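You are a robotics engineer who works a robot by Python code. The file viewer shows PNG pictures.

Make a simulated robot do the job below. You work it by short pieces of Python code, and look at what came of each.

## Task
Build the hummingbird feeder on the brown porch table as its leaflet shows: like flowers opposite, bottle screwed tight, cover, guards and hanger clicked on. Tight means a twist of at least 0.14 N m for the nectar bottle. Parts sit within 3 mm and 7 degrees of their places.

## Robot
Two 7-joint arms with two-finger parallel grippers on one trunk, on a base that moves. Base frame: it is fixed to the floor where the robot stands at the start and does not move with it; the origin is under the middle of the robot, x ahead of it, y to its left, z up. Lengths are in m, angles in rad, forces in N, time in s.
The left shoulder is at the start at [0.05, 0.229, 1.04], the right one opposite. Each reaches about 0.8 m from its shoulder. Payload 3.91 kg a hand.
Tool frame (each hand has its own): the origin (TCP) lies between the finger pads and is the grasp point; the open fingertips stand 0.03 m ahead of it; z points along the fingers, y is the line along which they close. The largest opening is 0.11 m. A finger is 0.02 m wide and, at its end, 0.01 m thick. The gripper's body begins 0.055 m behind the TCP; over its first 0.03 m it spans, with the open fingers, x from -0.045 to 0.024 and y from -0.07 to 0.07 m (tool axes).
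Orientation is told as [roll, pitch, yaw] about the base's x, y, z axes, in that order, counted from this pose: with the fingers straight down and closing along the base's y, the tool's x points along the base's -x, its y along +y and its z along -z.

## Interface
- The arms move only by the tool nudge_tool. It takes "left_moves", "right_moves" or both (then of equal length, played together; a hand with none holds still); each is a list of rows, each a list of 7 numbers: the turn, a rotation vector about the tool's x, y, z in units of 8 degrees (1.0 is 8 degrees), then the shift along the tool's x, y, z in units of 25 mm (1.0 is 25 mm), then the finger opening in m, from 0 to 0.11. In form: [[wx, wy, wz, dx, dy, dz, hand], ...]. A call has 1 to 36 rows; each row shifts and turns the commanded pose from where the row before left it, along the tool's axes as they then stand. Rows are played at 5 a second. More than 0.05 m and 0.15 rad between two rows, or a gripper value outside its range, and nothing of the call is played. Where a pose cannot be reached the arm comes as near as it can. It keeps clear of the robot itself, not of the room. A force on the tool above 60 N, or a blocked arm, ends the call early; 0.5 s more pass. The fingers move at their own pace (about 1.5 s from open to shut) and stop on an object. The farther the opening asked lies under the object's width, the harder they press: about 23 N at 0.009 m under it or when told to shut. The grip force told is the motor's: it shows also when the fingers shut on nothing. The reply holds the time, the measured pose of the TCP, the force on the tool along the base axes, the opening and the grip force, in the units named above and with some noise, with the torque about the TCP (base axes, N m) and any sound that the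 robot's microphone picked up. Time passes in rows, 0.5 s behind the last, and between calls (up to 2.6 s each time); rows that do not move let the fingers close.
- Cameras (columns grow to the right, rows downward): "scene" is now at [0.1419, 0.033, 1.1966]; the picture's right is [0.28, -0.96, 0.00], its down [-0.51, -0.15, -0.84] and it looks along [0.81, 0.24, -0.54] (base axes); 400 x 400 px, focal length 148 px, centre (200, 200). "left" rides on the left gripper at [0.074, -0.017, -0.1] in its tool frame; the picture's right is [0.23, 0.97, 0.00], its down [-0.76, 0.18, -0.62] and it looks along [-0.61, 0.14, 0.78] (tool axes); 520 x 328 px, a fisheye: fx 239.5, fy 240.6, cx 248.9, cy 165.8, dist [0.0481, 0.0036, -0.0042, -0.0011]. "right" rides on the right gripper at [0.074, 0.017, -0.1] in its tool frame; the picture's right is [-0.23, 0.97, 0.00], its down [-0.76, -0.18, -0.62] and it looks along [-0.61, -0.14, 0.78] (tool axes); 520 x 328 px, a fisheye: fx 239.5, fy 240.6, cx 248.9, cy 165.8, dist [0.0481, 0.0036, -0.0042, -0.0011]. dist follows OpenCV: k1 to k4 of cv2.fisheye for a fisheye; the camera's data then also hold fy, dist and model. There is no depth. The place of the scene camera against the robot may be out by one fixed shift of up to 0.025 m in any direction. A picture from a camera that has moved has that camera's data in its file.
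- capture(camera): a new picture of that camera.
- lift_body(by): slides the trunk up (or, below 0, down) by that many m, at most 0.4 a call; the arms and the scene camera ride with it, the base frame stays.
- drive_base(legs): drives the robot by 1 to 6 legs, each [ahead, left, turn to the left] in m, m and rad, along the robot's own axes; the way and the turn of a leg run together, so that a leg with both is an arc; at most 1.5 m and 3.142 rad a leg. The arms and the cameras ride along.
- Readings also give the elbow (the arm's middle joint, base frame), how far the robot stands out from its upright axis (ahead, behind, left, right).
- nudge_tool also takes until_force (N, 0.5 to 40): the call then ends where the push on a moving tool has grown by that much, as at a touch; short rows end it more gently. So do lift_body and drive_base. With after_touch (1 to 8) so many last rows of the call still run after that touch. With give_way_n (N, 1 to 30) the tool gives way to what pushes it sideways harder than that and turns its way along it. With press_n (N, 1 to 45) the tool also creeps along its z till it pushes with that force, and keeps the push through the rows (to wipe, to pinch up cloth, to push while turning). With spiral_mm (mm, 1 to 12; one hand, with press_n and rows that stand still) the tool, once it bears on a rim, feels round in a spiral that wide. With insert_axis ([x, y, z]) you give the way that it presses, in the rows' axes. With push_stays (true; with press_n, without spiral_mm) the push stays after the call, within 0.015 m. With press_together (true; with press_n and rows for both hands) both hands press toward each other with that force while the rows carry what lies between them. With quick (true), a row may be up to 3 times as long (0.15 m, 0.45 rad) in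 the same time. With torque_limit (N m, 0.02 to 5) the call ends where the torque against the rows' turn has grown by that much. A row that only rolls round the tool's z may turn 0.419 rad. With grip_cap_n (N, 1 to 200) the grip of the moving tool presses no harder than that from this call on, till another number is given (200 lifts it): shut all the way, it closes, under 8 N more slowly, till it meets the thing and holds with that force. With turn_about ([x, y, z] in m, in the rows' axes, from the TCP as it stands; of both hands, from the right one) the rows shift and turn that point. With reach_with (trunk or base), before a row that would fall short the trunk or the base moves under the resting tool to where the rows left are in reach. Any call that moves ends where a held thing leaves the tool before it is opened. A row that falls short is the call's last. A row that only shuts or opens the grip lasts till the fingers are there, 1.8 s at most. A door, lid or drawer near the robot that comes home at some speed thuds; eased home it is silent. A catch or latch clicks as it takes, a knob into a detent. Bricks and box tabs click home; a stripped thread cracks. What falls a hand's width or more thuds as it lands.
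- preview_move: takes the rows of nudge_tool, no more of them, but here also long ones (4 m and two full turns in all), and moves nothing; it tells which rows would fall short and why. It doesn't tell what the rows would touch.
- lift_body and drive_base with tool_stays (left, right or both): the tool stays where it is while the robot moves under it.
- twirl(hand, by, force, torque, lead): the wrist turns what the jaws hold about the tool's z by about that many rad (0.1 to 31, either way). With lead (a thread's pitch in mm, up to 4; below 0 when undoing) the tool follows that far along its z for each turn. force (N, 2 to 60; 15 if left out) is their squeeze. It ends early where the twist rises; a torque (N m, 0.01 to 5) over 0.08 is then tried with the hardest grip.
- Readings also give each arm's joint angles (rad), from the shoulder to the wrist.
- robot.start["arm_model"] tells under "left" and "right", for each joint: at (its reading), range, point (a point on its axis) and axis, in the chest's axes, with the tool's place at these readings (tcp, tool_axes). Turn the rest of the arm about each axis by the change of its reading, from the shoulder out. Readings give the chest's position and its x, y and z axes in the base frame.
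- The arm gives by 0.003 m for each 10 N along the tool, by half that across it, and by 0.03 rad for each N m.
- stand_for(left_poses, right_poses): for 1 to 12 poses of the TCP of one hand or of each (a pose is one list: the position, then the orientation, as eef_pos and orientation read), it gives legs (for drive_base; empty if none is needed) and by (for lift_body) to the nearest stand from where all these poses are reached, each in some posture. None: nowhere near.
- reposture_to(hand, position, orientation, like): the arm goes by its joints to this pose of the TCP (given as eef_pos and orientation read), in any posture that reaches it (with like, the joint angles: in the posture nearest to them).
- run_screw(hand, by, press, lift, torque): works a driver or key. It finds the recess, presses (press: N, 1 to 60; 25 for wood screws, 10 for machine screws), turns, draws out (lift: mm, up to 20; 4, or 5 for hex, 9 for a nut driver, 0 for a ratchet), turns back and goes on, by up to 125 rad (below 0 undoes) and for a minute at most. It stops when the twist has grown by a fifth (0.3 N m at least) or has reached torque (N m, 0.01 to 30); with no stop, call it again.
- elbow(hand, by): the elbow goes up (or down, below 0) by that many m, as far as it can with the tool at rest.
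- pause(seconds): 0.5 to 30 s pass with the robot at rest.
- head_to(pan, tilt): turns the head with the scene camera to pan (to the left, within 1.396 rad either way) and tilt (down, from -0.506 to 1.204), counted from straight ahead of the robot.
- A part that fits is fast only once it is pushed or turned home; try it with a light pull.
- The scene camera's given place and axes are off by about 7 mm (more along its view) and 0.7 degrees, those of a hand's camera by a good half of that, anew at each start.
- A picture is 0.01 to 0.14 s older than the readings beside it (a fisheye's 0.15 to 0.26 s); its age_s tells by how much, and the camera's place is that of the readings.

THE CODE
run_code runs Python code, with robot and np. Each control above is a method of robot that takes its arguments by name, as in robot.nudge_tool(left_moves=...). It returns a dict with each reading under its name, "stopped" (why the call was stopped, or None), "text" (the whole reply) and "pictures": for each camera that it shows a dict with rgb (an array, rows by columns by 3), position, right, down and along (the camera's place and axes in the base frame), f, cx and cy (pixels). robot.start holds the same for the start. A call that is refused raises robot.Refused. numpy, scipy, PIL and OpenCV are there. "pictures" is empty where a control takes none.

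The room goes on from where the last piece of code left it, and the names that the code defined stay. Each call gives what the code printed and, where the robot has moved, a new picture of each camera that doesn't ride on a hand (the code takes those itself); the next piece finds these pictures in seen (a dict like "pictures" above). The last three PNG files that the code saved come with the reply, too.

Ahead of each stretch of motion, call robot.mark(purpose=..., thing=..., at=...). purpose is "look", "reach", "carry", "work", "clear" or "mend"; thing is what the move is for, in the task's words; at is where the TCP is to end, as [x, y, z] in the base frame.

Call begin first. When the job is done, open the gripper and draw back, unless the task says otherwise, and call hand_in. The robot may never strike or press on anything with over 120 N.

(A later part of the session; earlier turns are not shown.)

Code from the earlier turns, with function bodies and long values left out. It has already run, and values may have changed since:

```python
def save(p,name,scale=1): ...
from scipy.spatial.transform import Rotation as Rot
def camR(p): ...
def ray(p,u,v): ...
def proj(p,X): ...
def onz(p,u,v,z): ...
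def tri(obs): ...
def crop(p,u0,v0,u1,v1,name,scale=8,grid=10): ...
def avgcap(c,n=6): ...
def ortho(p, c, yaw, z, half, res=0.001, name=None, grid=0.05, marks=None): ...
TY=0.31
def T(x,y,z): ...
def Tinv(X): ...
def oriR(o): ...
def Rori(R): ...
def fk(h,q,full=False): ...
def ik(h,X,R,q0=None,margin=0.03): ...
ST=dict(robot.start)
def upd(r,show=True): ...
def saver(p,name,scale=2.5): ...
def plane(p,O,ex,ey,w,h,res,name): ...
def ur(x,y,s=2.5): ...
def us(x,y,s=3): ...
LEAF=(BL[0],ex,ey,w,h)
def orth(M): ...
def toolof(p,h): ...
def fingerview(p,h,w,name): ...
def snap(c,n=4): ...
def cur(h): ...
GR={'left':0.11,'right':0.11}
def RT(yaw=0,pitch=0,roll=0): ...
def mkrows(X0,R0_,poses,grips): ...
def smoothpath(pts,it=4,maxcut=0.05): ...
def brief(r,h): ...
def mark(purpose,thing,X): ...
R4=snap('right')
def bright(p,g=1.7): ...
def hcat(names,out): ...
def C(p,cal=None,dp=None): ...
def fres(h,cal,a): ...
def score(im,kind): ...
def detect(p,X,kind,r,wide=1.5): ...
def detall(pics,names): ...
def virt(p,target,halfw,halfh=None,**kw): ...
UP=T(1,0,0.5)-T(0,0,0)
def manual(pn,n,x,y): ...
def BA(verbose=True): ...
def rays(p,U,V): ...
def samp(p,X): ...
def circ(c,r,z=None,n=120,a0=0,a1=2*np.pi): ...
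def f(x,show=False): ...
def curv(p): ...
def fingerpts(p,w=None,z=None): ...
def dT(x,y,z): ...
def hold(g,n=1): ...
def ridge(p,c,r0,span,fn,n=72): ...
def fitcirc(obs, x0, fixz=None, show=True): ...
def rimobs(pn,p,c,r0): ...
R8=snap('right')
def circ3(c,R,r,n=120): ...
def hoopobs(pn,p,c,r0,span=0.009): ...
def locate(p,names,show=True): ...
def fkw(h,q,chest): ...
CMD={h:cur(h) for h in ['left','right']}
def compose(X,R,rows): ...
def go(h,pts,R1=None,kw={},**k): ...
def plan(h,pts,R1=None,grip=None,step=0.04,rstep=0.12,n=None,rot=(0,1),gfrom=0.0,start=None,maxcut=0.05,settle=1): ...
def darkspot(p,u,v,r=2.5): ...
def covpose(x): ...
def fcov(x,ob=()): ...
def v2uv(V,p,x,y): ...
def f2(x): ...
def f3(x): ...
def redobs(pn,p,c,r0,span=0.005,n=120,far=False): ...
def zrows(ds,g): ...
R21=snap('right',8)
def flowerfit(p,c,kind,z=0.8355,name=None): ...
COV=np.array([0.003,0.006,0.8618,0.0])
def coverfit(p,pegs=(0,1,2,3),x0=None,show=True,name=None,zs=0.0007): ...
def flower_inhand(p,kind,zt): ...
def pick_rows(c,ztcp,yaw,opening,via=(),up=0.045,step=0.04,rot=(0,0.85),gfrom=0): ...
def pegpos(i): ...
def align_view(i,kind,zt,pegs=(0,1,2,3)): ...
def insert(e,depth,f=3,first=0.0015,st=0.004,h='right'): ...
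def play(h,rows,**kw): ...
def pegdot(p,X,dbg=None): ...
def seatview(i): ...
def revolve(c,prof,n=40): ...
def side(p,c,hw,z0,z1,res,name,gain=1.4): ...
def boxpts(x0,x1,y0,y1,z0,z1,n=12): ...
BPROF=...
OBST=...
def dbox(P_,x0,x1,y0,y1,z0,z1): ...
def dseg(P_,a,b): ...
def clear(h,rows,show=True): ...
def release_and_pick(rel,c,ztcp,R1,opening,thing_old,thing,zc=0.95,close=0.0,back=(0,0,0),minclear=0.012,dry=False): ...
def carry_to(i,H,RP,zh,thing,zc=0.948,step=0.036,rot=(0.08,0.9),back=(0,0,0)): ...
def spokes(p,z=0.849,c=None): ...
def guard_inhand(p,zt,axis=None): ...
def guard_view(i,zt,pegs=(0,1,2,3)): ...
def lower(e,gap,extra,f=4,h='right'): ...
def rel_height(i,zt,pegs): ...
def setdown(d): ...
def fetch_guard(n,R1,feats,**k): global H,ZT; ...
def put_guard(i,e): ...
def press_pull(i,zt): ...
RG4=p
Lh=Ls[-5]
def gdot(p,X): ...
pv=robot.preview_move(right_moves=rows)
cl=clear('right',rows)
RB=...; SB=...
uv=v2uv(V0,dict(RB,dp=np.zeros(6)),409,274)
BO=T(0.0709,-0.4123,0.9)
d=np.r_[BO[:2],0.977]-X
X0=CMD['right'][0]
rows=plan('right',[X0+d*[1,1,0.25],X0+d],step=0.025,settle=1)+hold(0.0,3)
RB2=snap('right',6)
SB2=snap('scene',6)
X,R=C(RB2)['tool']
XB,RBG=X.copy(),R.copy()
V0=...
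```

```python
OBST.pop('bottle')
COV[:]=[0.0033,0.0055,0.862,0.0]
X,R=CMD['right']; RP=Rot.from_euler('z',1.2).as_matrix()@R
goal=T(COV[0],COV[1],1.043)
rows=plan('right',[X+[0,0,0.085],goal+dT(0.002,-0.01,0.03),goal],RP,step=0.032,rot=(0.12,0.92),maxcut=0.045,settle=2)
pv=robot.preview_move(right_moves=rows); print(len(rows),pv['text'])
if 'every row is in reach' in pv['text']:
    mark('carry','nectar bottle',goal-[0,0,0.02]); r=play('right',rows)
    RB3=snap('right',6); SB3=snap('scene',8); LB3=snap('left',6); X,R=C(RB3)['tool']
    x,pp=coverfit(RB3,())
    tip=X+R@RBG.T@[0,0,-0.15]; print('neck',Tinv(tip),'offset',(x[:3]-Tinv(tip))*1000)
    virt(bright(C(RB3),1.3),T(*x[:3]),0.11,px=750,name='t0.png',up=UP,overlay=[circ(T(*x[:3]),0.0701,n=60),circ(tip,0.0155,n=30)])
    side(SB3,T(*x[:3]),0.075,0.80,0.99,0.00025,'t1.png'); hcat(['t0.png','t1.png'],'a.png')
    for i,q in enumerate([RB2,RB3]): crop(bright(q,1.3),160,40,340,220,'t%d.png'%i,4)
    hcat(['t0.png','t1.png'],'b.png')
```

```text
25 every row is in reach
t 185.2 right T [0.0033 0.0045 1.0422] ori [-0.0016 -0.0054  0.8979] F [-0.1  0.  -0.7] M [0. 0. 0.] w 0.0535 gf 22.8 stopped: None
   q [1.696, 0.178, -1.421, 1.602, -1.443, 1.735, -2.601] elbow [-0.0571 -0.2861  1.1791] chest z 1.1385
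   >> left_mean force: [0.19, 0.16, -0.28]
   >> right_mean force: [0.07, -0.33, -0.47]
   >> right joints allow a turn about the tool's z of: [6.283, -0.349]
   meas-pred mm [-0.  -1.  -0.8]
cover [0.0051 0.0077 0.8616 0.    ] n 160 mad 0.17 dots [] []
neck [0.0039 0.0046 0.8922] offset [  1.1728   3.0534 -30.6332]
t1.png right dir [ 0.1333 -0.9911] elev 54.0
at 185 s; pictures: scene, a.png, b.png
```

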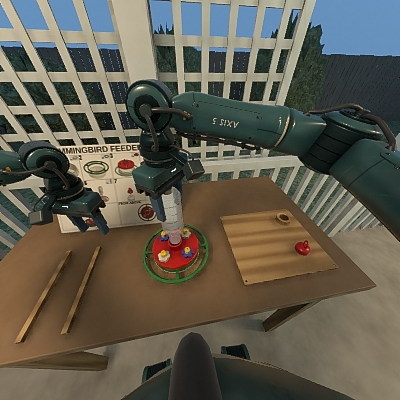

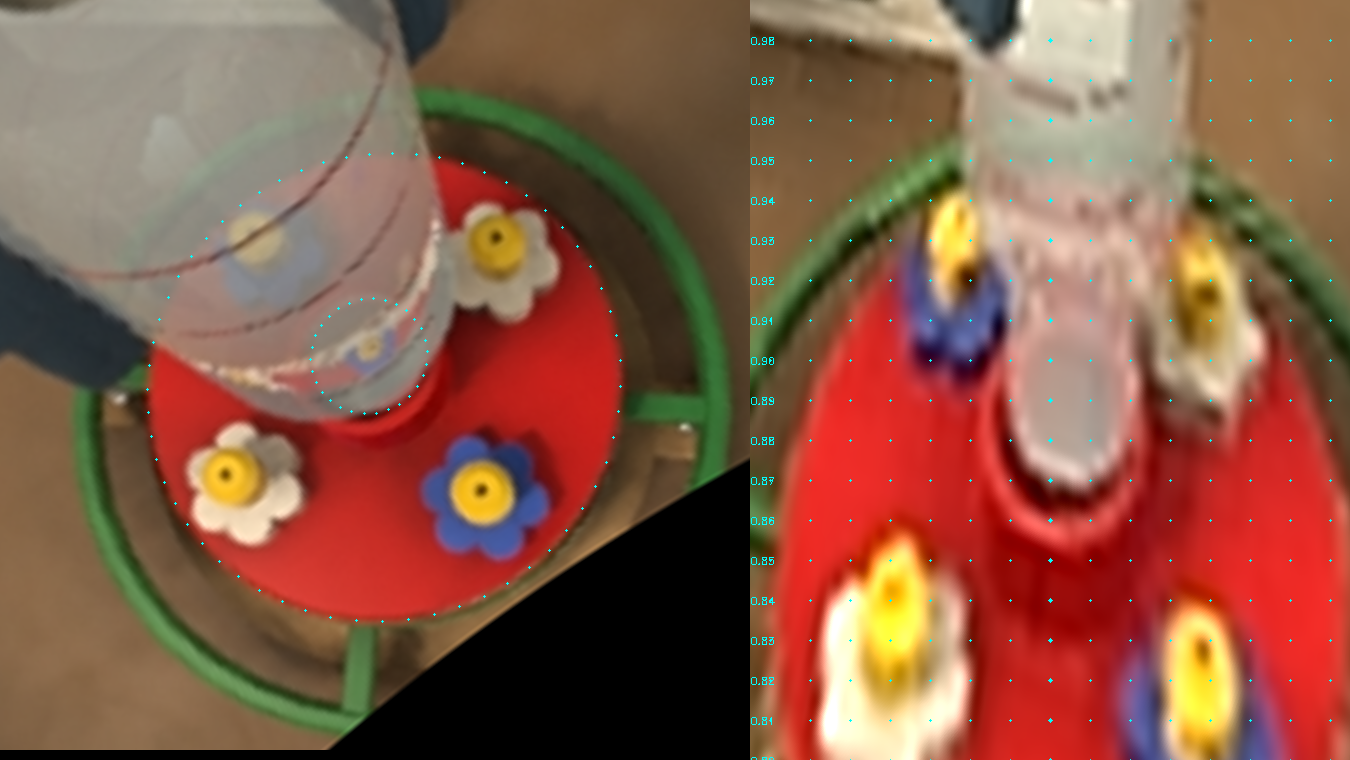

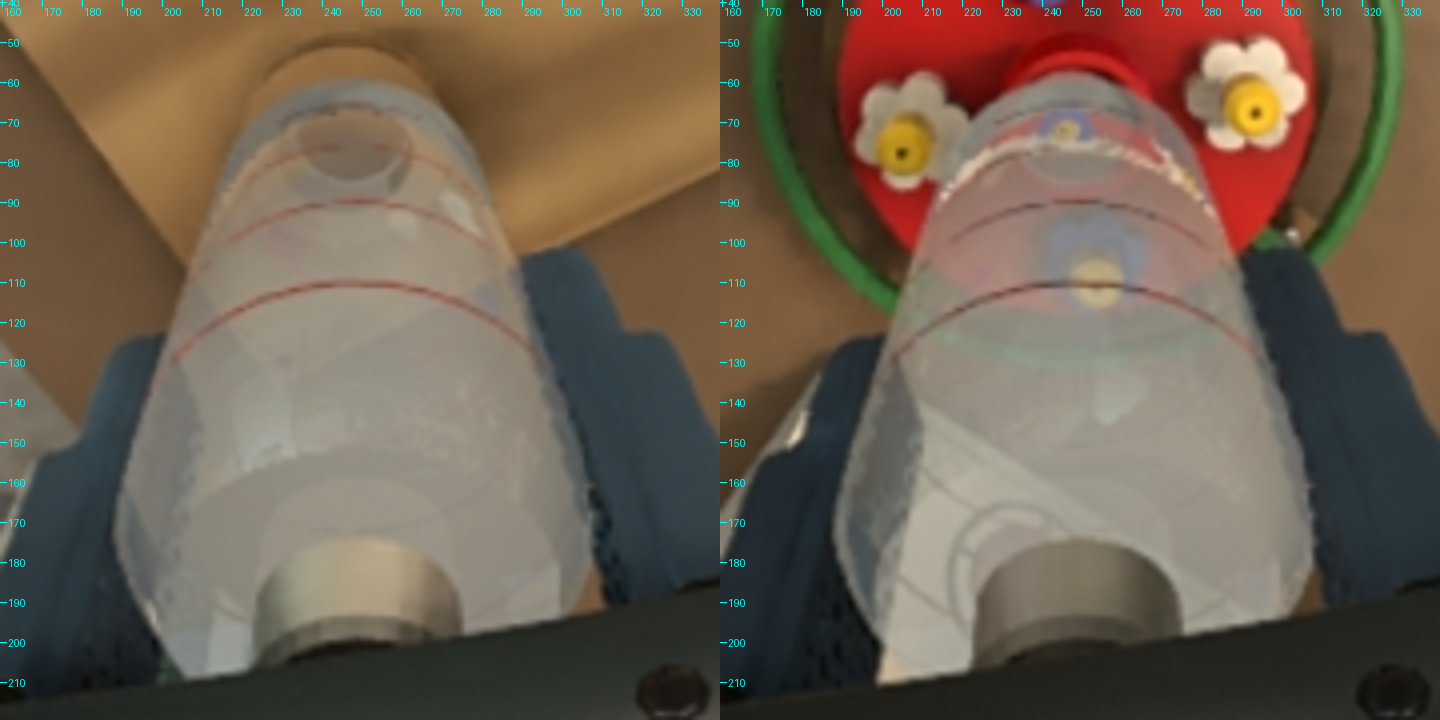

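```python
r=lower(dT(0.001,0.0024,0),0.0065,0.026,f=4)
RB4=snap('right',6); SB4=snap('scene',8); LB4=snap('left',6); X,R=C(RB4)['tool']
x,pp=coverfit(RB4,()); tip=X+R@RBG.T@[0,0,-0.15]; print('neck',Tinv(tip),'offset',(x[:3]-Tinv(tip))*1000)
virt(bright(C(SB4),1.3),T(x[0],x[1],0.9),0.07,px=700,name='t0.png'); virt(bright(C(LB4),1.3),T(x[0],x[1],0.885),0.05,px=700,name='t1.png'); hcat(['t0.png','t1.png'],'a.png')
```

```text
t 187.6 right T [0.0032 0.0076 1.0232] ori [-0.0002  0.0005  0.8974] F [-0.1  0.3 -0.3] M [-0.07 -0.05  0.  ] w 0.0535 gf 23.3 stopped: stopped in row 9 (right hand): the force on the tool changed by as much as was asked; the commanded pose now lies on the row's line, as far along as the tool got
   q [1.665, 0.171, -1.447, 1.604, -1.473, 1.709, -2.601] elbow [-0.0579 -0.2857  1.1717] chest z 1.1385
   >> right joints allow a turn about the tool's z of: [6.283, -0.349]
   >> stopped in row 9 (right hand): the force on the tool changed by as much as was asked; the commanded pose now lies on the row's line, as far along as the tool got
   meas-pred mm [-1.1 -0.3 14.8]
cover [0.0044 0.0081 0.8619 0.    ] n 155 mad 0.14 dots [] []
neck [0.0031 0.0072 0.8732] offset [  1.2582   0.9678 -11.2979]
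at 188 s; pictures: scene, a.png
```

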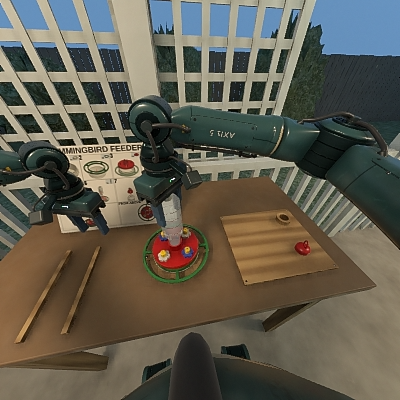

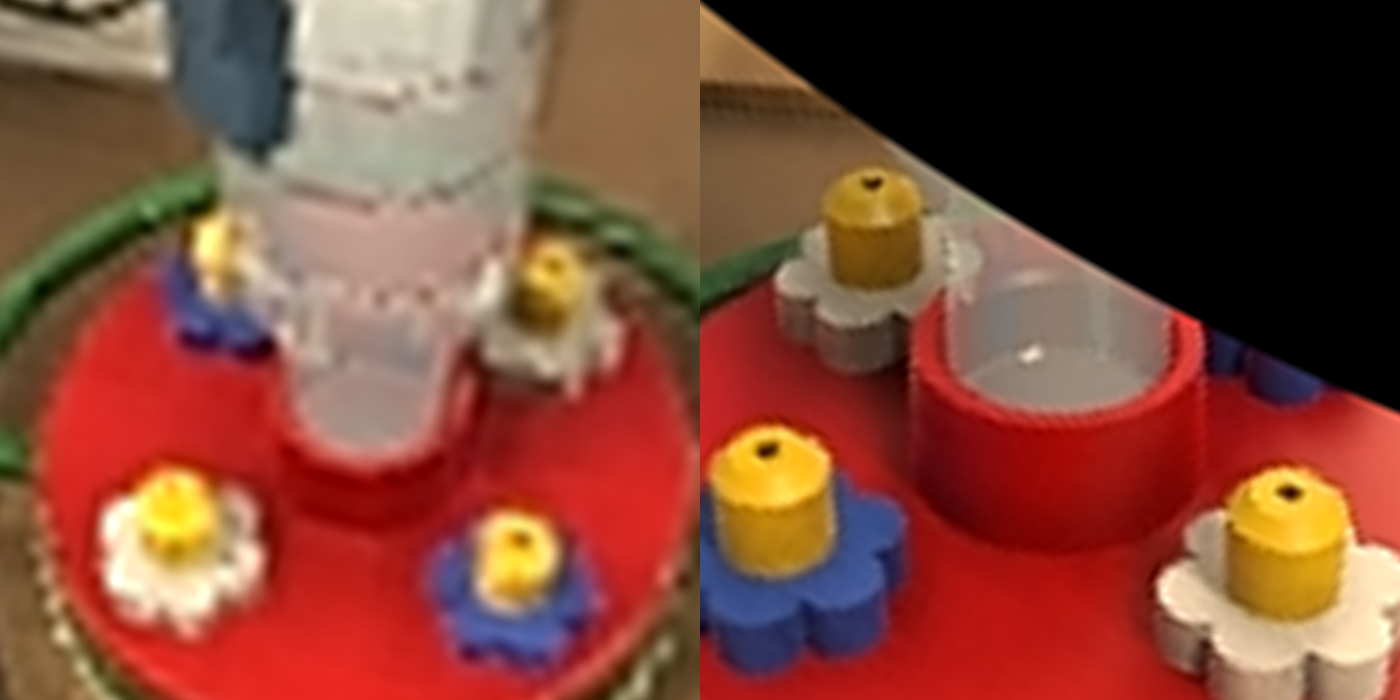

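```python
def roll(n,step,**kw):
    y0=ST['right_joint angles'][6]; z0=cur('right')[0][2]
    r=play('right',[[0,0,step/np.radians(8),0,0,0,0.0]]*n,**kw)
    print('   rolled',round(ST['right_joint angles'][6]-y0,3),'dz mm',round((cur('right')[0][2]-z0)*1000,1)); return r
def basecheck():
    l=snap('left'); s_=snap('scene'); q2=dict(Lh); q2['rgb']=l['rgb']; spokes(q2); spokes(s_)
    p=snap('right'); x,pp=coverfit(p,(),zs=0.003); print('   tool over cover',(C(p)['tool'][0][2]-x[2]).round(4))
    virt(bright(C(s_),1.3),T(0.003,0.006,0.89),0.12,px=700,name='t0.png'); virt(bright(C(q2),1.3),T(0.003,0.02,0.865),0.09,px=700,name='t1.png'); hcat(['t0.png','t1.png'],'a.png'); return p,l,s_
q2=dict(Lh); q2['rgb']=LB4['rgb']; spokes(q2); spokes(SB4)
mark('work','nectar bottle',CMD['right'][0]-[0,0,0.004])
r=roll(16,0.17,press_n=6,torque_limit=0.2)
basecheck();
```

```text
ring centre [0.0017 0.0069 0.8457] spokes deg {'far': 0.6, 'left': -1.1}
ring centre [0.0046 0.0045 0.8457] spokes deg {'left': 0.3, 'near': -0.3, 'right': -1.9}
t 191.2 right T [0.0039 0.007  1.0221] ori [-0.0002  0.0008 -1.8186] F [-0.2 -0.8  6. ] M [-0.05  0.05  0.04] w 0.0535 gf 23.0 stopped: None
   q [1.731, 0.178, -1.527, 1.604, -1.41, 1.637, 0.106] elbow [-0.0578 -0.2861  1.1909] chest z 1.1385
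   >> right joints allow a turn about the tool's z of: [2.967, -2.967]
   meas-pred mm [-0.4 -0.8 -1.1]
   rolled 2.707 dz mm -1.1
ring centre [0.0018 0.0073 0.8457] spokes deg {'far': 0.4, 'left': -1.2}
ring centre [0.0046 0.0045 0.8457] spokes deg {'left': 0.2, 'near': -0.4, 'right': -2.1}
cover [0.0028 0.0061 0.8618 0.    ] n 157 mad 0.1 dots [] []
   tool over cover 0.1603
at 191 s; pictures: scene, a.png
```

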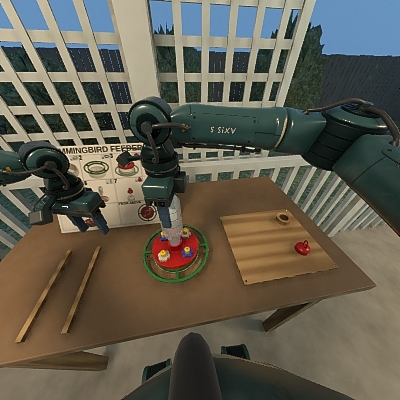

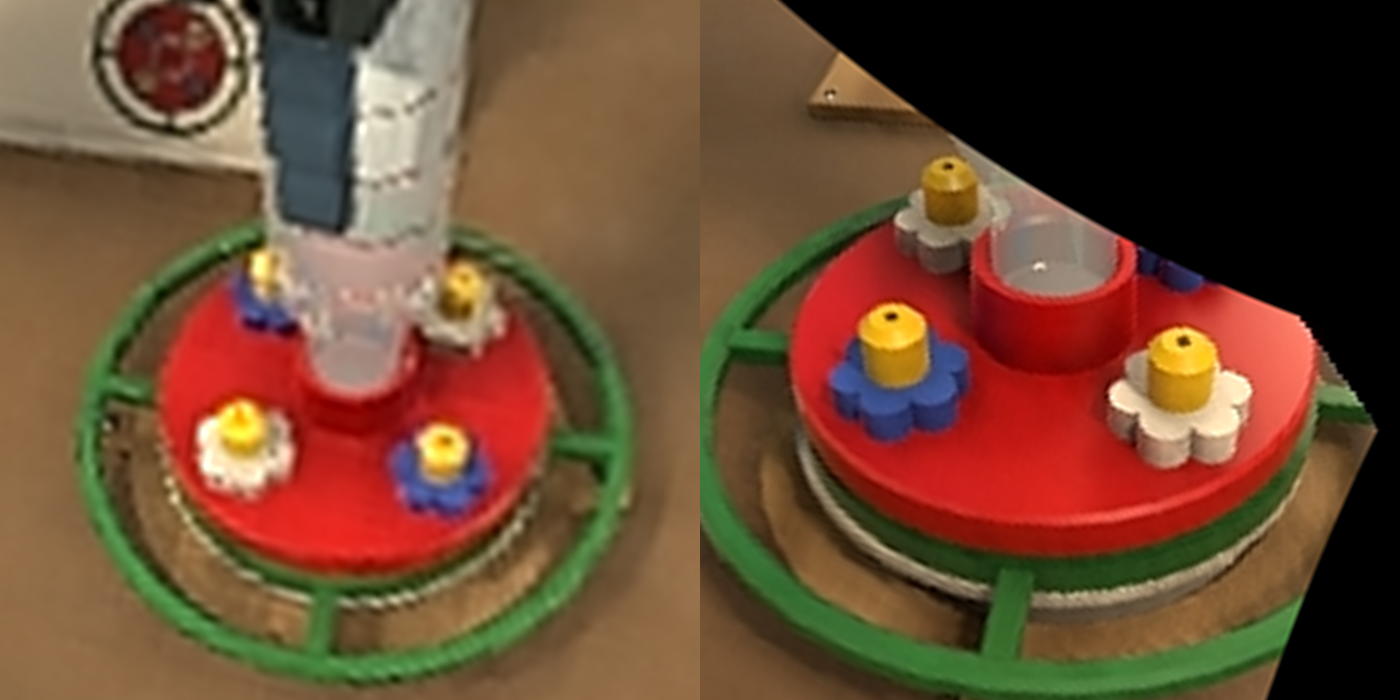

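```python
r=roll(25,0.11,press_n=8,torque_limit=0.16)
basecheck();
```

```text
t 196.6 right T [0.0041 0.0089 1.0201] ori [-0.0008  0.      1.7135] F [-0.2 -1.1  8.5] M [-0.06  0.06  0.05] w 0.0535 gf 22.8 stopped: None
   q [1.852, 0.173, -1.672, 1.604, -1.297, 1.513, 2.833] elbow [-0.0641 -0.2858  1.22  ] chest z 1.1385
   >> right joints allow a turn about the tool's z of: [0.175, -5.76]
   meas-pred mm [ 0.2  1.9 -2. ]
   rolled 2.727 dz mm -2.0
ring centre [0.0018 0.0074 0.8457] spokes deg {'far': 0.4, 'left': -1.3}
ring centre [0.0044 0.0046 0.8457] spokes deg {'left': 0.0, 'near': -0.6, 'right': -2.4}
cover [0.0045 0.0101 0.8612 0.    ] n 131 mad 0.11 dots [] []
   tool over cover 0.1589
at 197 s; pictures: scene, a.png
```

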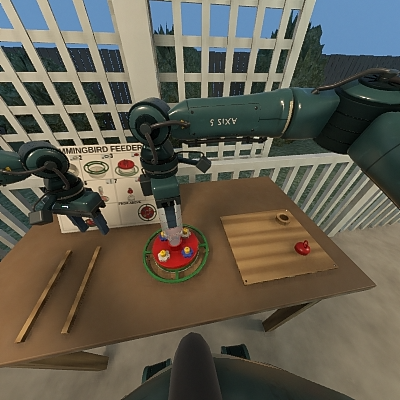

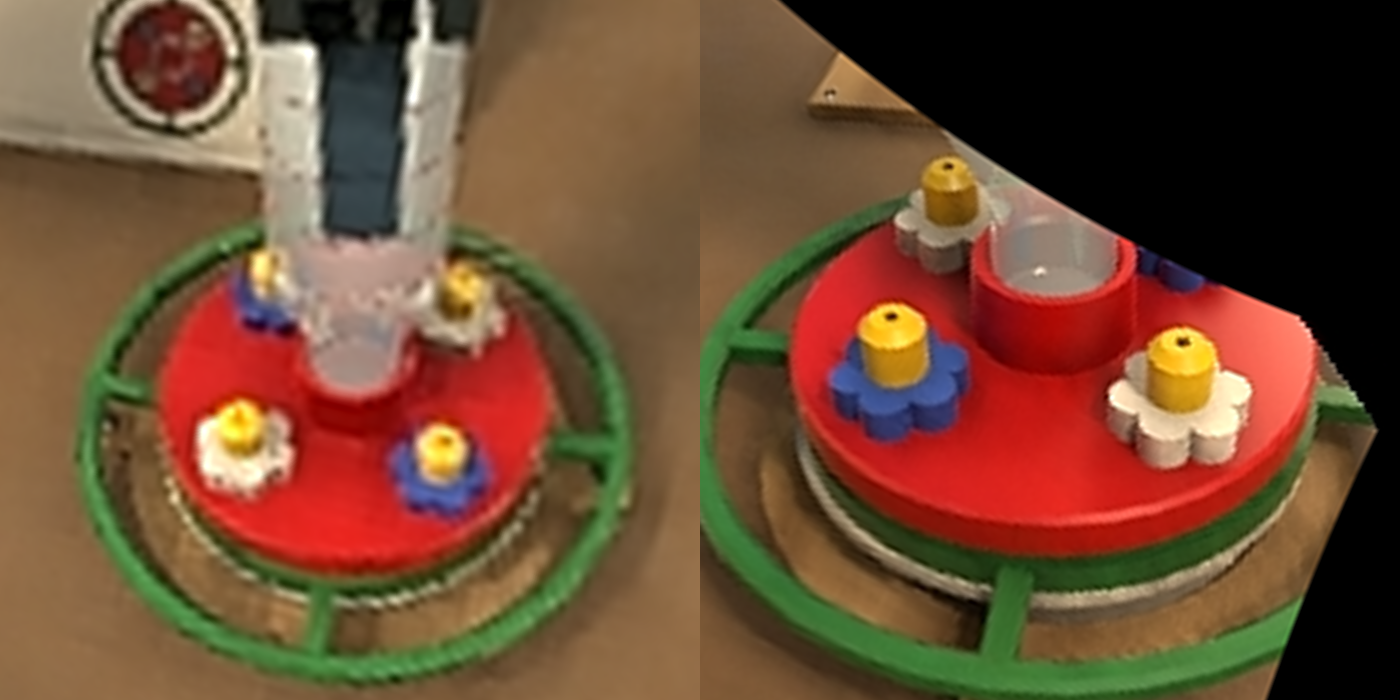

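```python
def rewind(ang,unload):
    n=int(np.ceil(ang/0.405))
    rows=[[0,0,0,0,0,-unload/0.025,0.0],[0,0,0,0,0,0,0.066]]+[[0,0,-ang/n/np.radians(8),0,0,0,0.066]]*n+hold(0.066,1)+hold(0.0,2)
    play('right',rows); CMD['right']=cur('right')
rewind(5.236,0.0035)
r=roll(24,0.11,press_n=8,torque_limit=0.16)
basecheck();
```

```text
t 201.2 right T [0.0039 0.0081 1.0202] ori [-0.0001  0.004   0.6708] F [ 1.7 -0.  -0.2] M [ 0.02 -0.01  0.03] w 0.0535 gf 23.0 stopped: None
   q [1.641, 0.169, -1.426, 1.604, -1.494, 1.728, -2.37] elbow [-0.0547 -0.2843  1.1631] chest z 1.1385
   >> left_mean force: [-0.03, -0.07, -0.15]
   >> right_mean force: [0.5, -0.1, -0.16]
   >> right joints allow a turn about the tool's z of: [5.411, -0.524]
   meas-pred mm [-0.2 -0.7 -3.4]
t 206.4 right T [0.0034 0.0077 1.0188] ori [ 0.0012  0.0044 -1.9692] F [-0.2 -0.3  8.9] M [0.01 0.02 0.02] w 0.0535 gf 23.0 stopped: None
   q [1.688, 0.178, -1.487, 1.609, -1.452, 1.667, 0.265] elbow [-0.0578 -0.2861  1.1749] chest z 1.1385
   >> right joints allow a turn about the tool's z of: [2.793, -3.142]
   meas-pred mm [-0.5 -0.4 -1.4]
   rolled 2.635 dz mm -1.4
ring centre [0.0017 0.0074 0.8457] spokes deg {'far': 0.3, 'left': -1.4}
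ring centre [0.0046 0.0046 0.8457] spokes deg {'left': 0.1, 'near': -0.7, 'right': -2.6}
cover [0.002  0.0065 0.8614 0.    ] n 154 mad 0.13 dots [] []
   tool over cover 0.1574
at 206 s; pictures: scene, a.png
```

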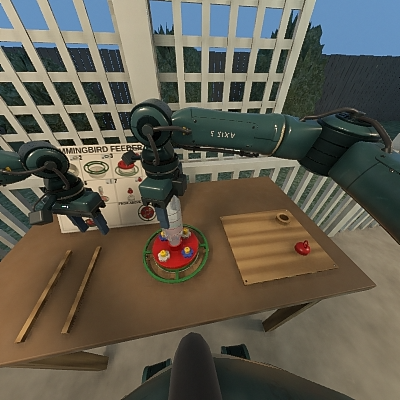

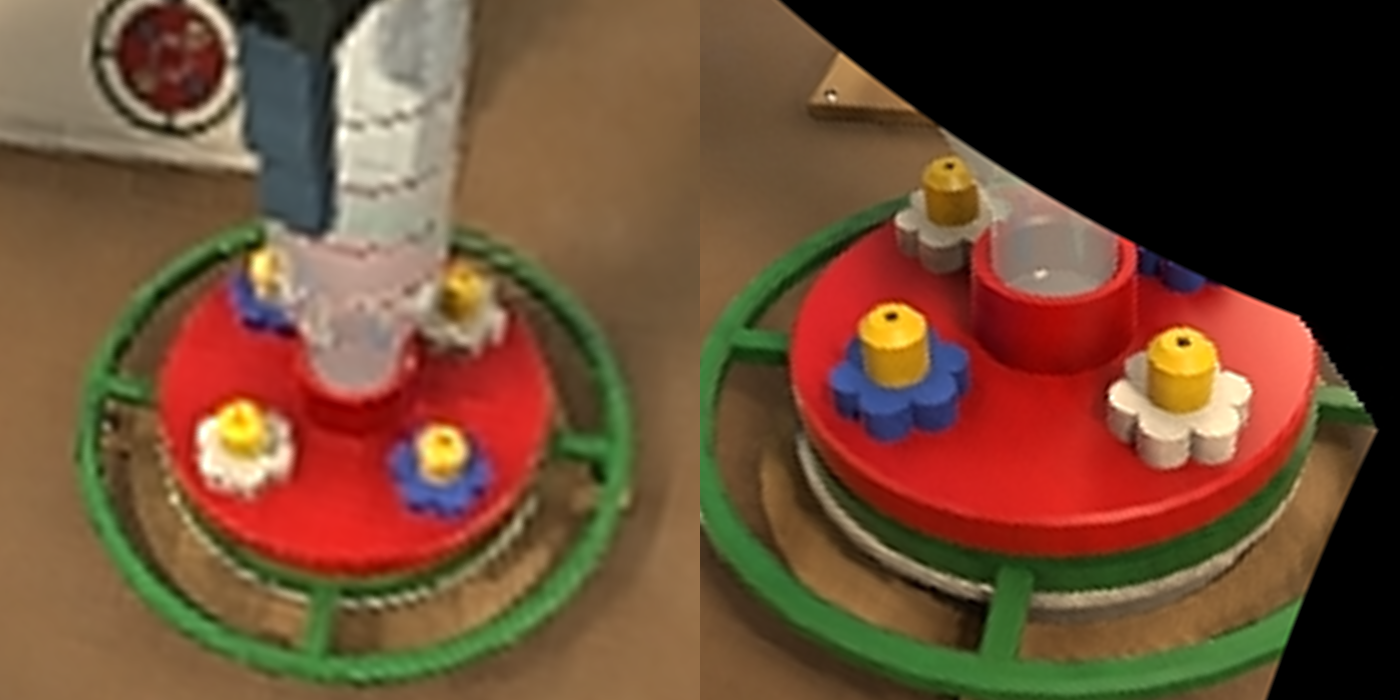

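```python
r=roll(24,0.108,press_n=8,torque_limit=0.16)
basecheck();
```

```text
t 211.6 right T [0.0033 0.0074 1.0182] ori [0.0002 0.0038 1.72  ] F [ 0.2 -0.2  9. ] M [-0.06  0.03  0.  ] w 0.0535 gf 22.8 stopped: None
   q [1.777, 0.178, -1.593, 1.606, -1.368, 1.581, 2.843] elbow [-0.0606 -0.2858  1.2009] chest z 1.1385
   >> right joints allow a turn about the tool's z of: [0.175, -5.76]
   meas-pred mm [-0.2 -0.4 -0.6]
   rolled 2.578 dz mm -0.6
ring centre [0.0016 0.0079 0.8457] spokes deg {'far': 0.0, 'left': -1.4}
ring centre [0.0044 0.0047 0.8457] spokes deg {'left': 0.1, 'near': -0.8, 'right': -2.8}
cover [0.0036 0.0092 0.8621 0.    ] n 130 mad 0.13 dots [] []
   tool over cover 0.1561
at 212 s; pictures: scene, a.png
```

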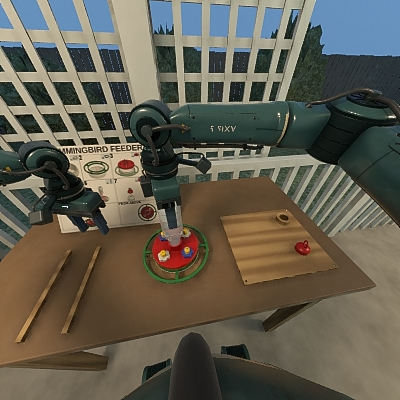

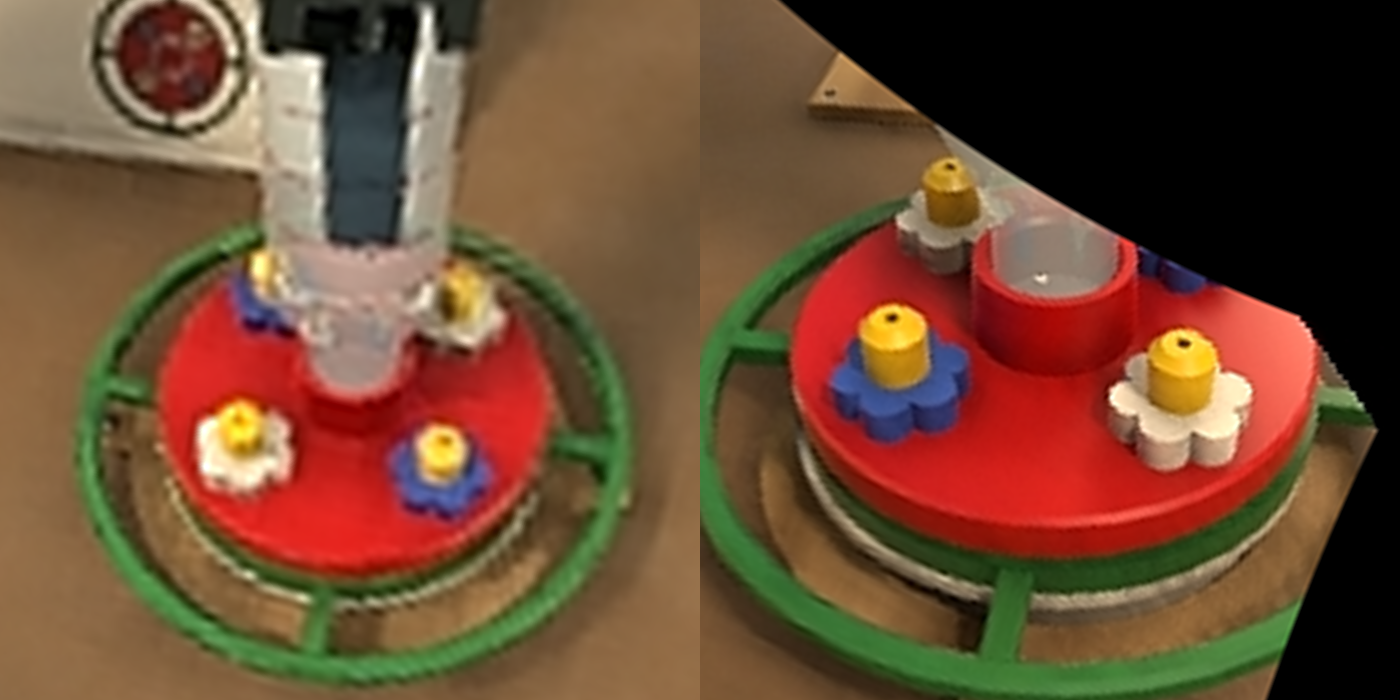

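```python
rewind(5.236,0.0035)
r=roll(34,0.1,press_n=8,torque_limit=0.16)
basecheck();
```

```text
t 216.3 right T [0.0035 0.0072 1.0177] ori [0.0048 0.0005 0.6767] F [-1.   0.9 -0.1] M [-0.    0.02  0.02] w 0.0535 gf 22.9 stopped: None
   q [1.62, 0.171, -1.41, 1.609, -1.511, 1.735, -2.375] elbow [-0.0521 -0.2859  1.1559] chest z 1.1385
   >> left_mean force: [-0.03, -0.12, 0.11]
   >> right_mean force: [-0.31, 0.0, -0.11]
   >> right joints allow a turn about the tool's z of: [5.411, -0.524]
   meas-pred mm [ 0.3 -0.2 -4.1]
t 223.5 right T [0.004  0.0075 1.0153] ori [ 0.002   0.0015 -2.7269] F [-0.1 -0.1  7. ] M [-0.06  0.08  0.04] w 0.0535 gf 22.4 stopped: None
   q [1.674, 0.173, -1.48, 1.606, -1.466, 1.677, 1.021] elbow [-0.0563 -0.2842  1.1687] chest z 1.1385
   >> right joints allow a turn about the tool's z of: [1.92, -4.014]
   meas-pred mm [ 0.5  0.3 -2.4]
   rolled 3.396 dz mm -2.4
ring centre [0.0017 0.0074 0.8457] spokes deg {'far': -0.1, 'left': -1.8}
ring centre [0.0048 0.0043 0.8457] spokes deg {'left': -0.3, 'near': -1.5, 'right': -3.1}
cover [0.0022 0.0077 0.8609 0.    ] n 116 mad 0.17 dots [] []
   tool over cover 0.1543
at 224 s; pictures: scene, a.png
```

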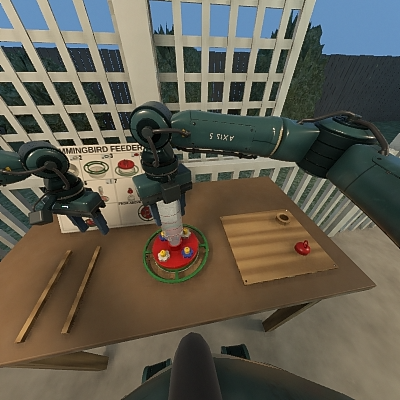

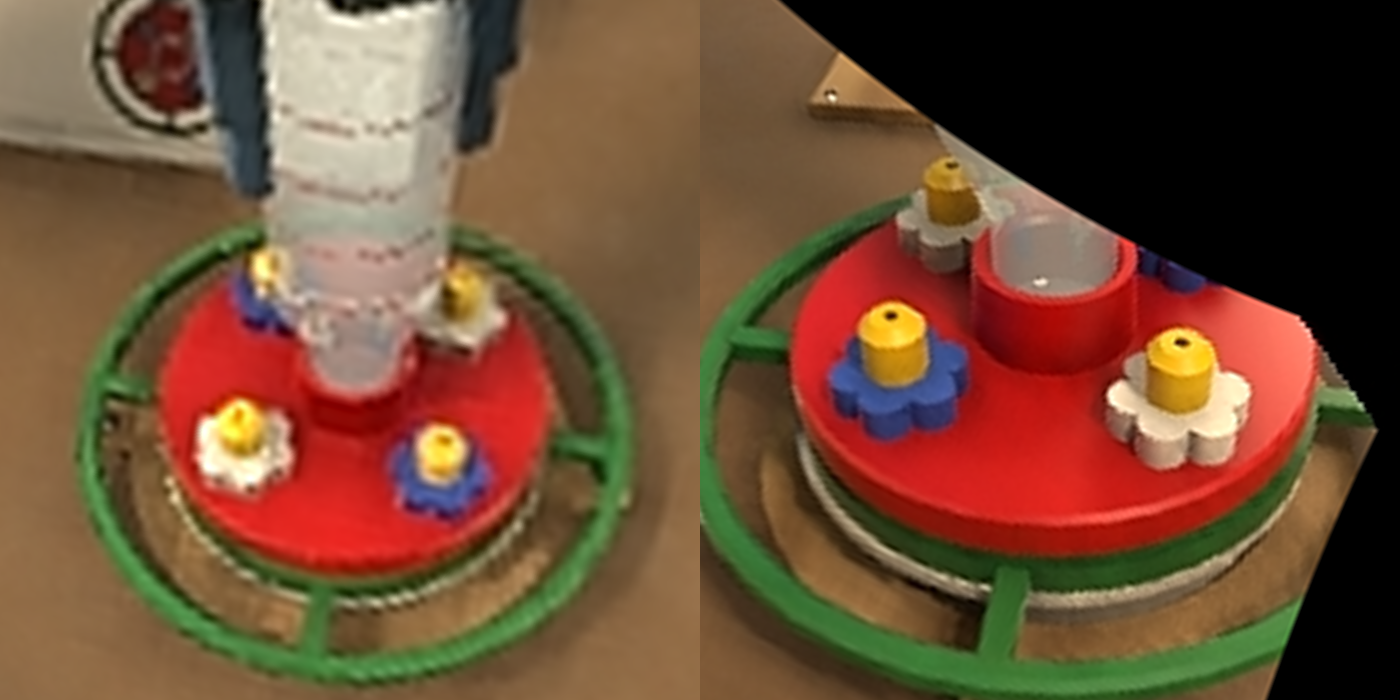

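```python
r=roll(22,0.082,press_n=8,torque_limit=0.16)
basecheck();
```

```text
t 227.9 right T [0.004  0.0072 1.0161] ori [ 0.0013 -0.0008  2.1337] F [0.1 0.4 0.5] M [ 0.01 -0.03 -0.03] w 0.0535 gf 22.6 stopped: stopped in row 18 (right hand): the torque grew by the amount asked; the commanded pose is now the measured one
   q [1.71, 0.178, -1.524, 1.609, -1.429, 1.637, 2.44] elbow [-0.0593 -0.2879  1.1842] chest z 1.1383
   >> right joints allow a turn about the tool's z of: [0.524, -5.411]
   >> stopped in row 18 (right hand): the torque grew by the amount asked; the commanded pose is now the measured one
   meas-pred mm [-0.1 -0.3  0.8]
   rolled 1.419 dz mm 0.8
ring centre [0.0015 0.0069 0.8457] spokes deg {'far': 0.0, 'left': -1.5}
ring centre [0.0046 0.0047 0.8457] spokes deg {'left': -0.0, 'near': -0.8, 'right': -2.6}
cover [0.0035 0.0092 0.8629 0.    ] n 129 mad 0.09 dots [] []
   tool over cover 0.1532
at 228 s; pictures: scene, a.png
```

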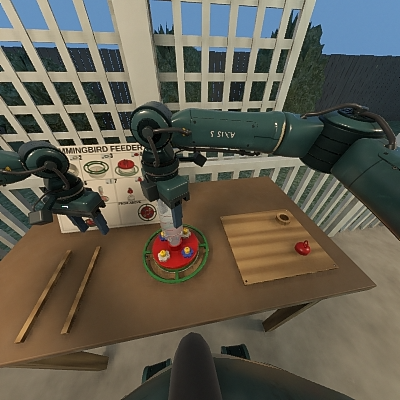

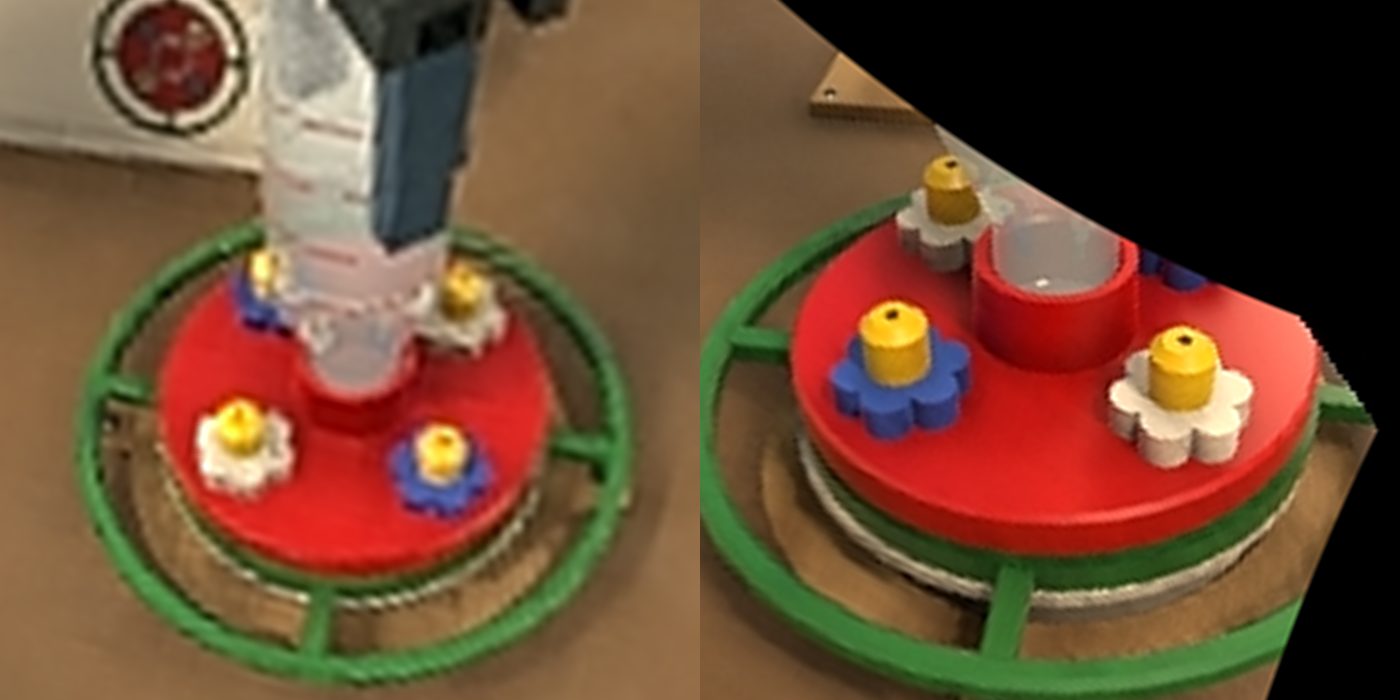

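```python
y0=ST['right_joint angles'][6]
rows=hold(0.0,2)+[[0,0,0.012/np.radians(8),0,0,0,0.0]]*4+hold(0.0,1)
r=play('right',rows,press_n=8,torque_limit=0.26); print('rolled',ST['right_joint angles'][6]-y0)
basecheck();
```

```text
t 230.2 right T [0.0038 0.0071 1.0158] ori [ 0.0018 -0.0011  2.0944] F [-0.7 -0.7  8.3] M [-0.08  0.09  0.14] w 0.0535 gf 22.1 stopped: None
   q [1.71, 0.178, -1.525, 1.607, -1.429, 1.637, 2.478] elbow [-0.0601 -0.285   1.1826] chest z 1.1385
   >> right joints allow a turn about the tool's z of: [0.524, -5.411]
   meas-pred mm [-0.2 -0.1 -0.3]
rolled 0.038000000000000256
ring centre [0.0017 0.0079 0.8457] spokes deg {'far': -0.1, 'left': -1.5}
ring centre [0.0041 0.0048 0.8457] spokes deg {'left': -0.4, 'near': -1.0, 'right': -2.5}
cover [0.0032 0.009  0.8625 0.    ] n 125 mad 0.1 dots [] []
   tool over cover 0.1533
at 230 s; pictures: scene, a.png
```

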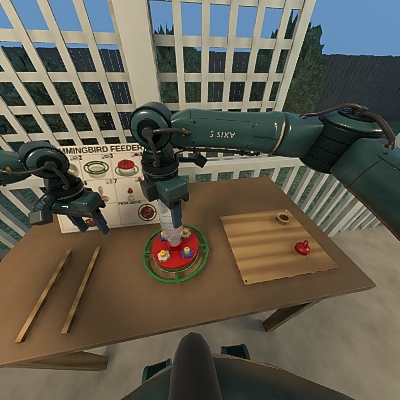

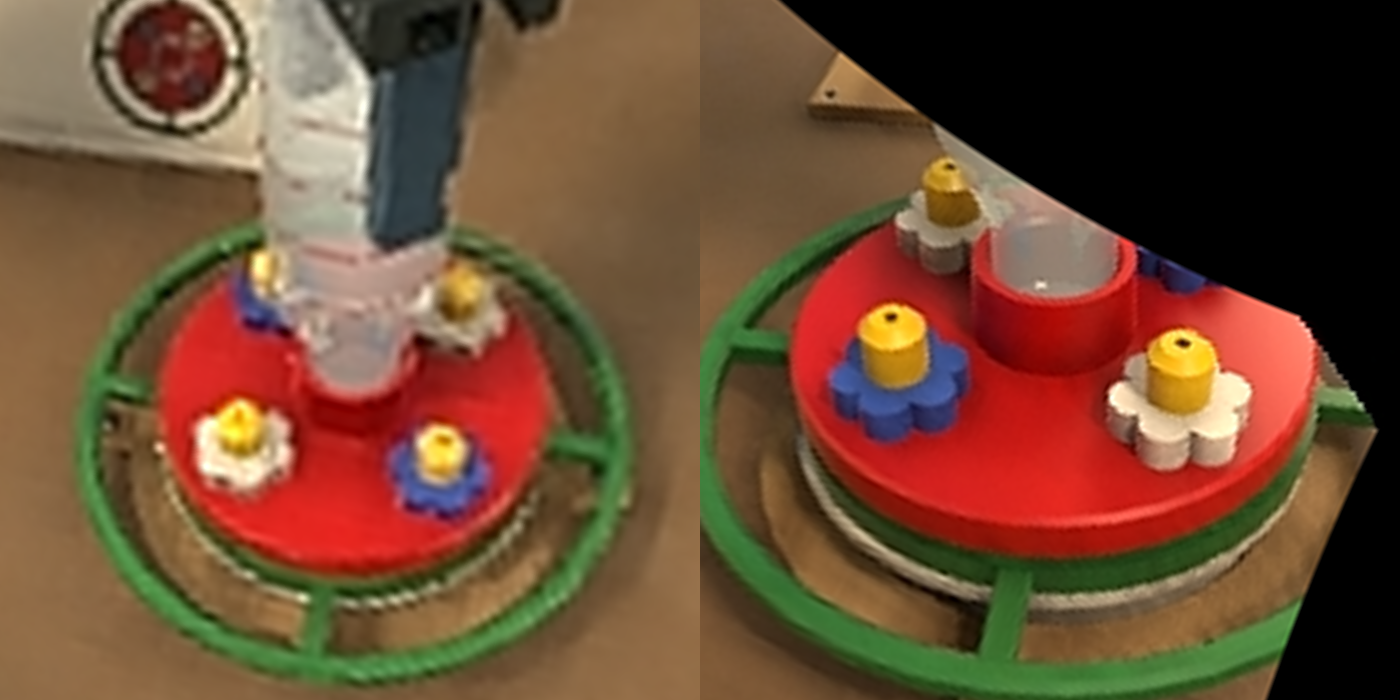

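```python
y0=ST['right_joint angles'][6]
rows=[[0,0,0.02/np.radians(8),0,0,0,0.0]]*6
r=play('right',rows,press_n=9,torque_limit=0.16); print('rolled',ST['right_joint angles'][6]-y0)
basecheck();
```

```text
t 231.6 right T [0.0037 0.0069 1.0154] ori [0.0026 0.     1.9855] F [-1.2 -1.1  8.2] M [-0.07  0.1   0.26] w 0.0535 gf 23.3 stopped: None
   q [1.714, 0.178, -1.529, 1.604, -1.424, 1.634, 2.587] elbow [-0.0613 -0.2881  1.1837] chest z 1.1385
   >> right joints allow a turn about the tool's z of: [0.349, -5.585]
   meas-pred mm [-0.1 -0.2 -0.3]
rolled 0.10899999999999999
ring centre [0.0018 0.008  0.8457] spokes deg {'far': -0.2, 'left': -1.7}
ring centre [0.0044 0.0049 0.8457] spokes deg {'left': -0.4, 'near': -1.2, 'right': -2.8}
cover [0.0034 0.0087 0.862  0.    ] n 123 mad 0.12 dots [] []
   tool over cover 0.1534
at 232 s; pictures: scene, a.png
```

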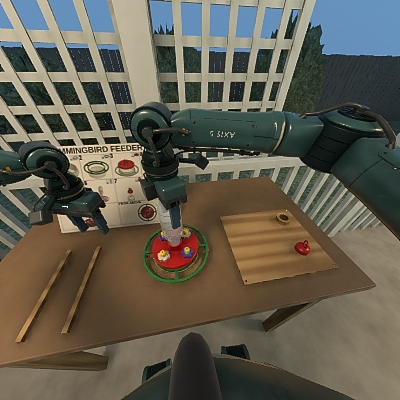

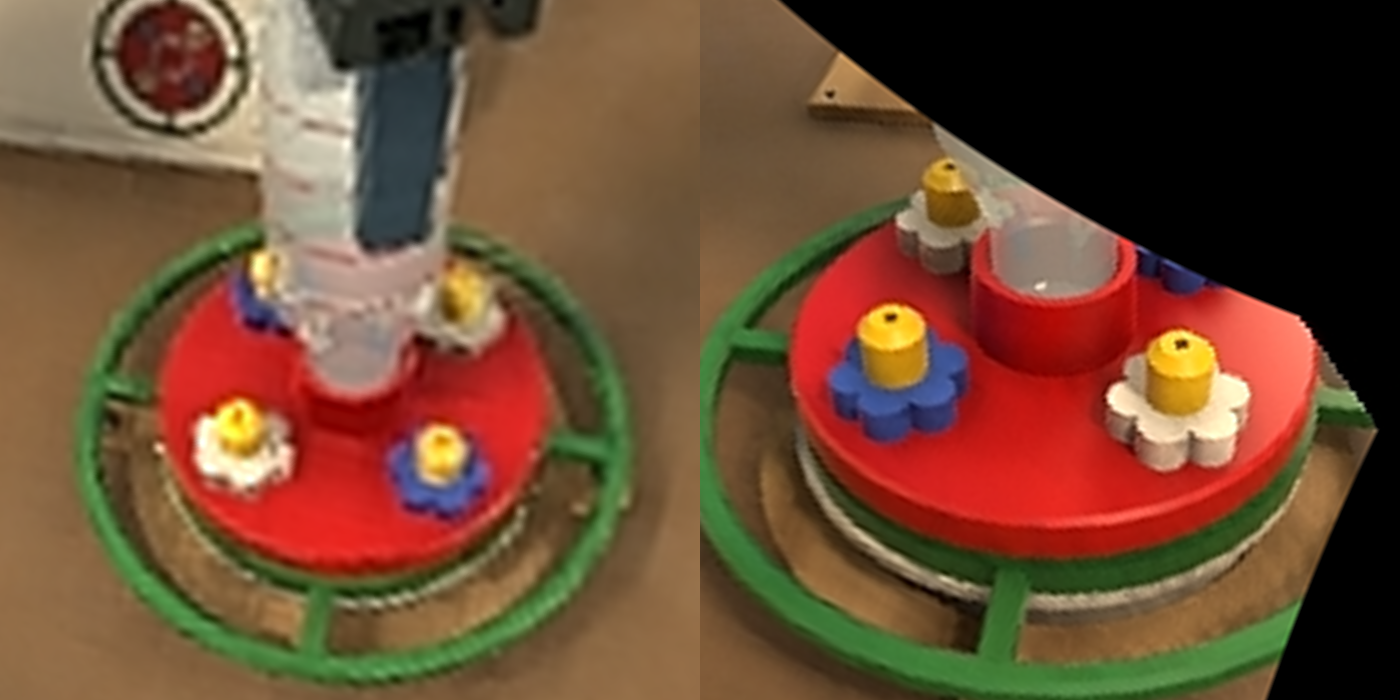

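```python
RT_=snap('right',6); XT=cur('right')[0]; KN=np.r_[XT[:2],1.0537]
OBST['bottle']=revolve(KN,[(r,z+0.038) for r,z in BPROF],24); hang=OBST.pop('hanger')
mark('clear','nectar bottle',XT+[0,0,0.09])
play('right',[[0,0,-0.01/np.radians(8),0,0,-0.004/0.025,0.0],[0,0,0,0,0,0,0.076]]+hold(0.076,1)); CMD['right']=cur('right')
HG=T(-0.060,-0.394,0.84); X=CMD['right'][0]
rows=plan('right',[X+[0,0,0.115],T(-0.03,-0.2,1.10),np.r_[HG[:2],0.96],np.r_[HG[:2],0.915]],RT(-2.06),grip=0.058,rstep=0.14,rot=(0.12,0.97),gfrom=0.3,maxcut=0.04,settle=2)
pv=robot.preview_move(right_moves=rows); print(len(rows),pv['text']); cl=clear('right',rows)
plane(C(R21),LEAF[0]+LEAF[1]*0.25,LEAF[1],LEAF[2],0.13,0.11,0.0002,'c.png')
if 'every row is in reach' in pv['text'] and cl>0.008:
    mark('reach','hanger',np.r_[HG[:2],0.86]); play('right',rows)
    RH=snap('right',6)
    ortho(bright(C(RH),1.3),HG,TY,0.845,0.04,0.00012,'t0.png',grid=0.01); ortho(bright(C(RG4),1.3),HG,TY,0.845,0.04,0.00012,'t1.png',grid=0.01); hcat(['t0.png','t1.png'],'a.png')
```

```text
t 232.7 right T [0.005  0.0068 1.0152] ori [ 0.001  -0.0004  1.983 ] F [-0.3 -0.2 -0.4] M [-0.02  0.02 -0.01] w 0.0758 gf 0.0 stopped: None
   q [1.716, 0.178, -1.529, 1.604, -1.424, 1.634, 2.587] elbow [-0.0571 -0.2886  1.1857] chest z 1.1385
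   >> left_mean force: [0.12, -0.07, -0.37]
   >> right_mean force: [0.32, 0.28, 0.42]
   >> right joints allow a turn about the tool's z of: [0.349, -5.585]
   meas-pred mm [ 1.3 -0.1 -4.2]
30 every row is in reach
clearance {'bottle': (0.0, 'fingers', 0)} q end [ 1.3   1.46 -1.4   2.11 -1.65  1.5  -0.44]
at 233 s; pictures: scene, c.png
```

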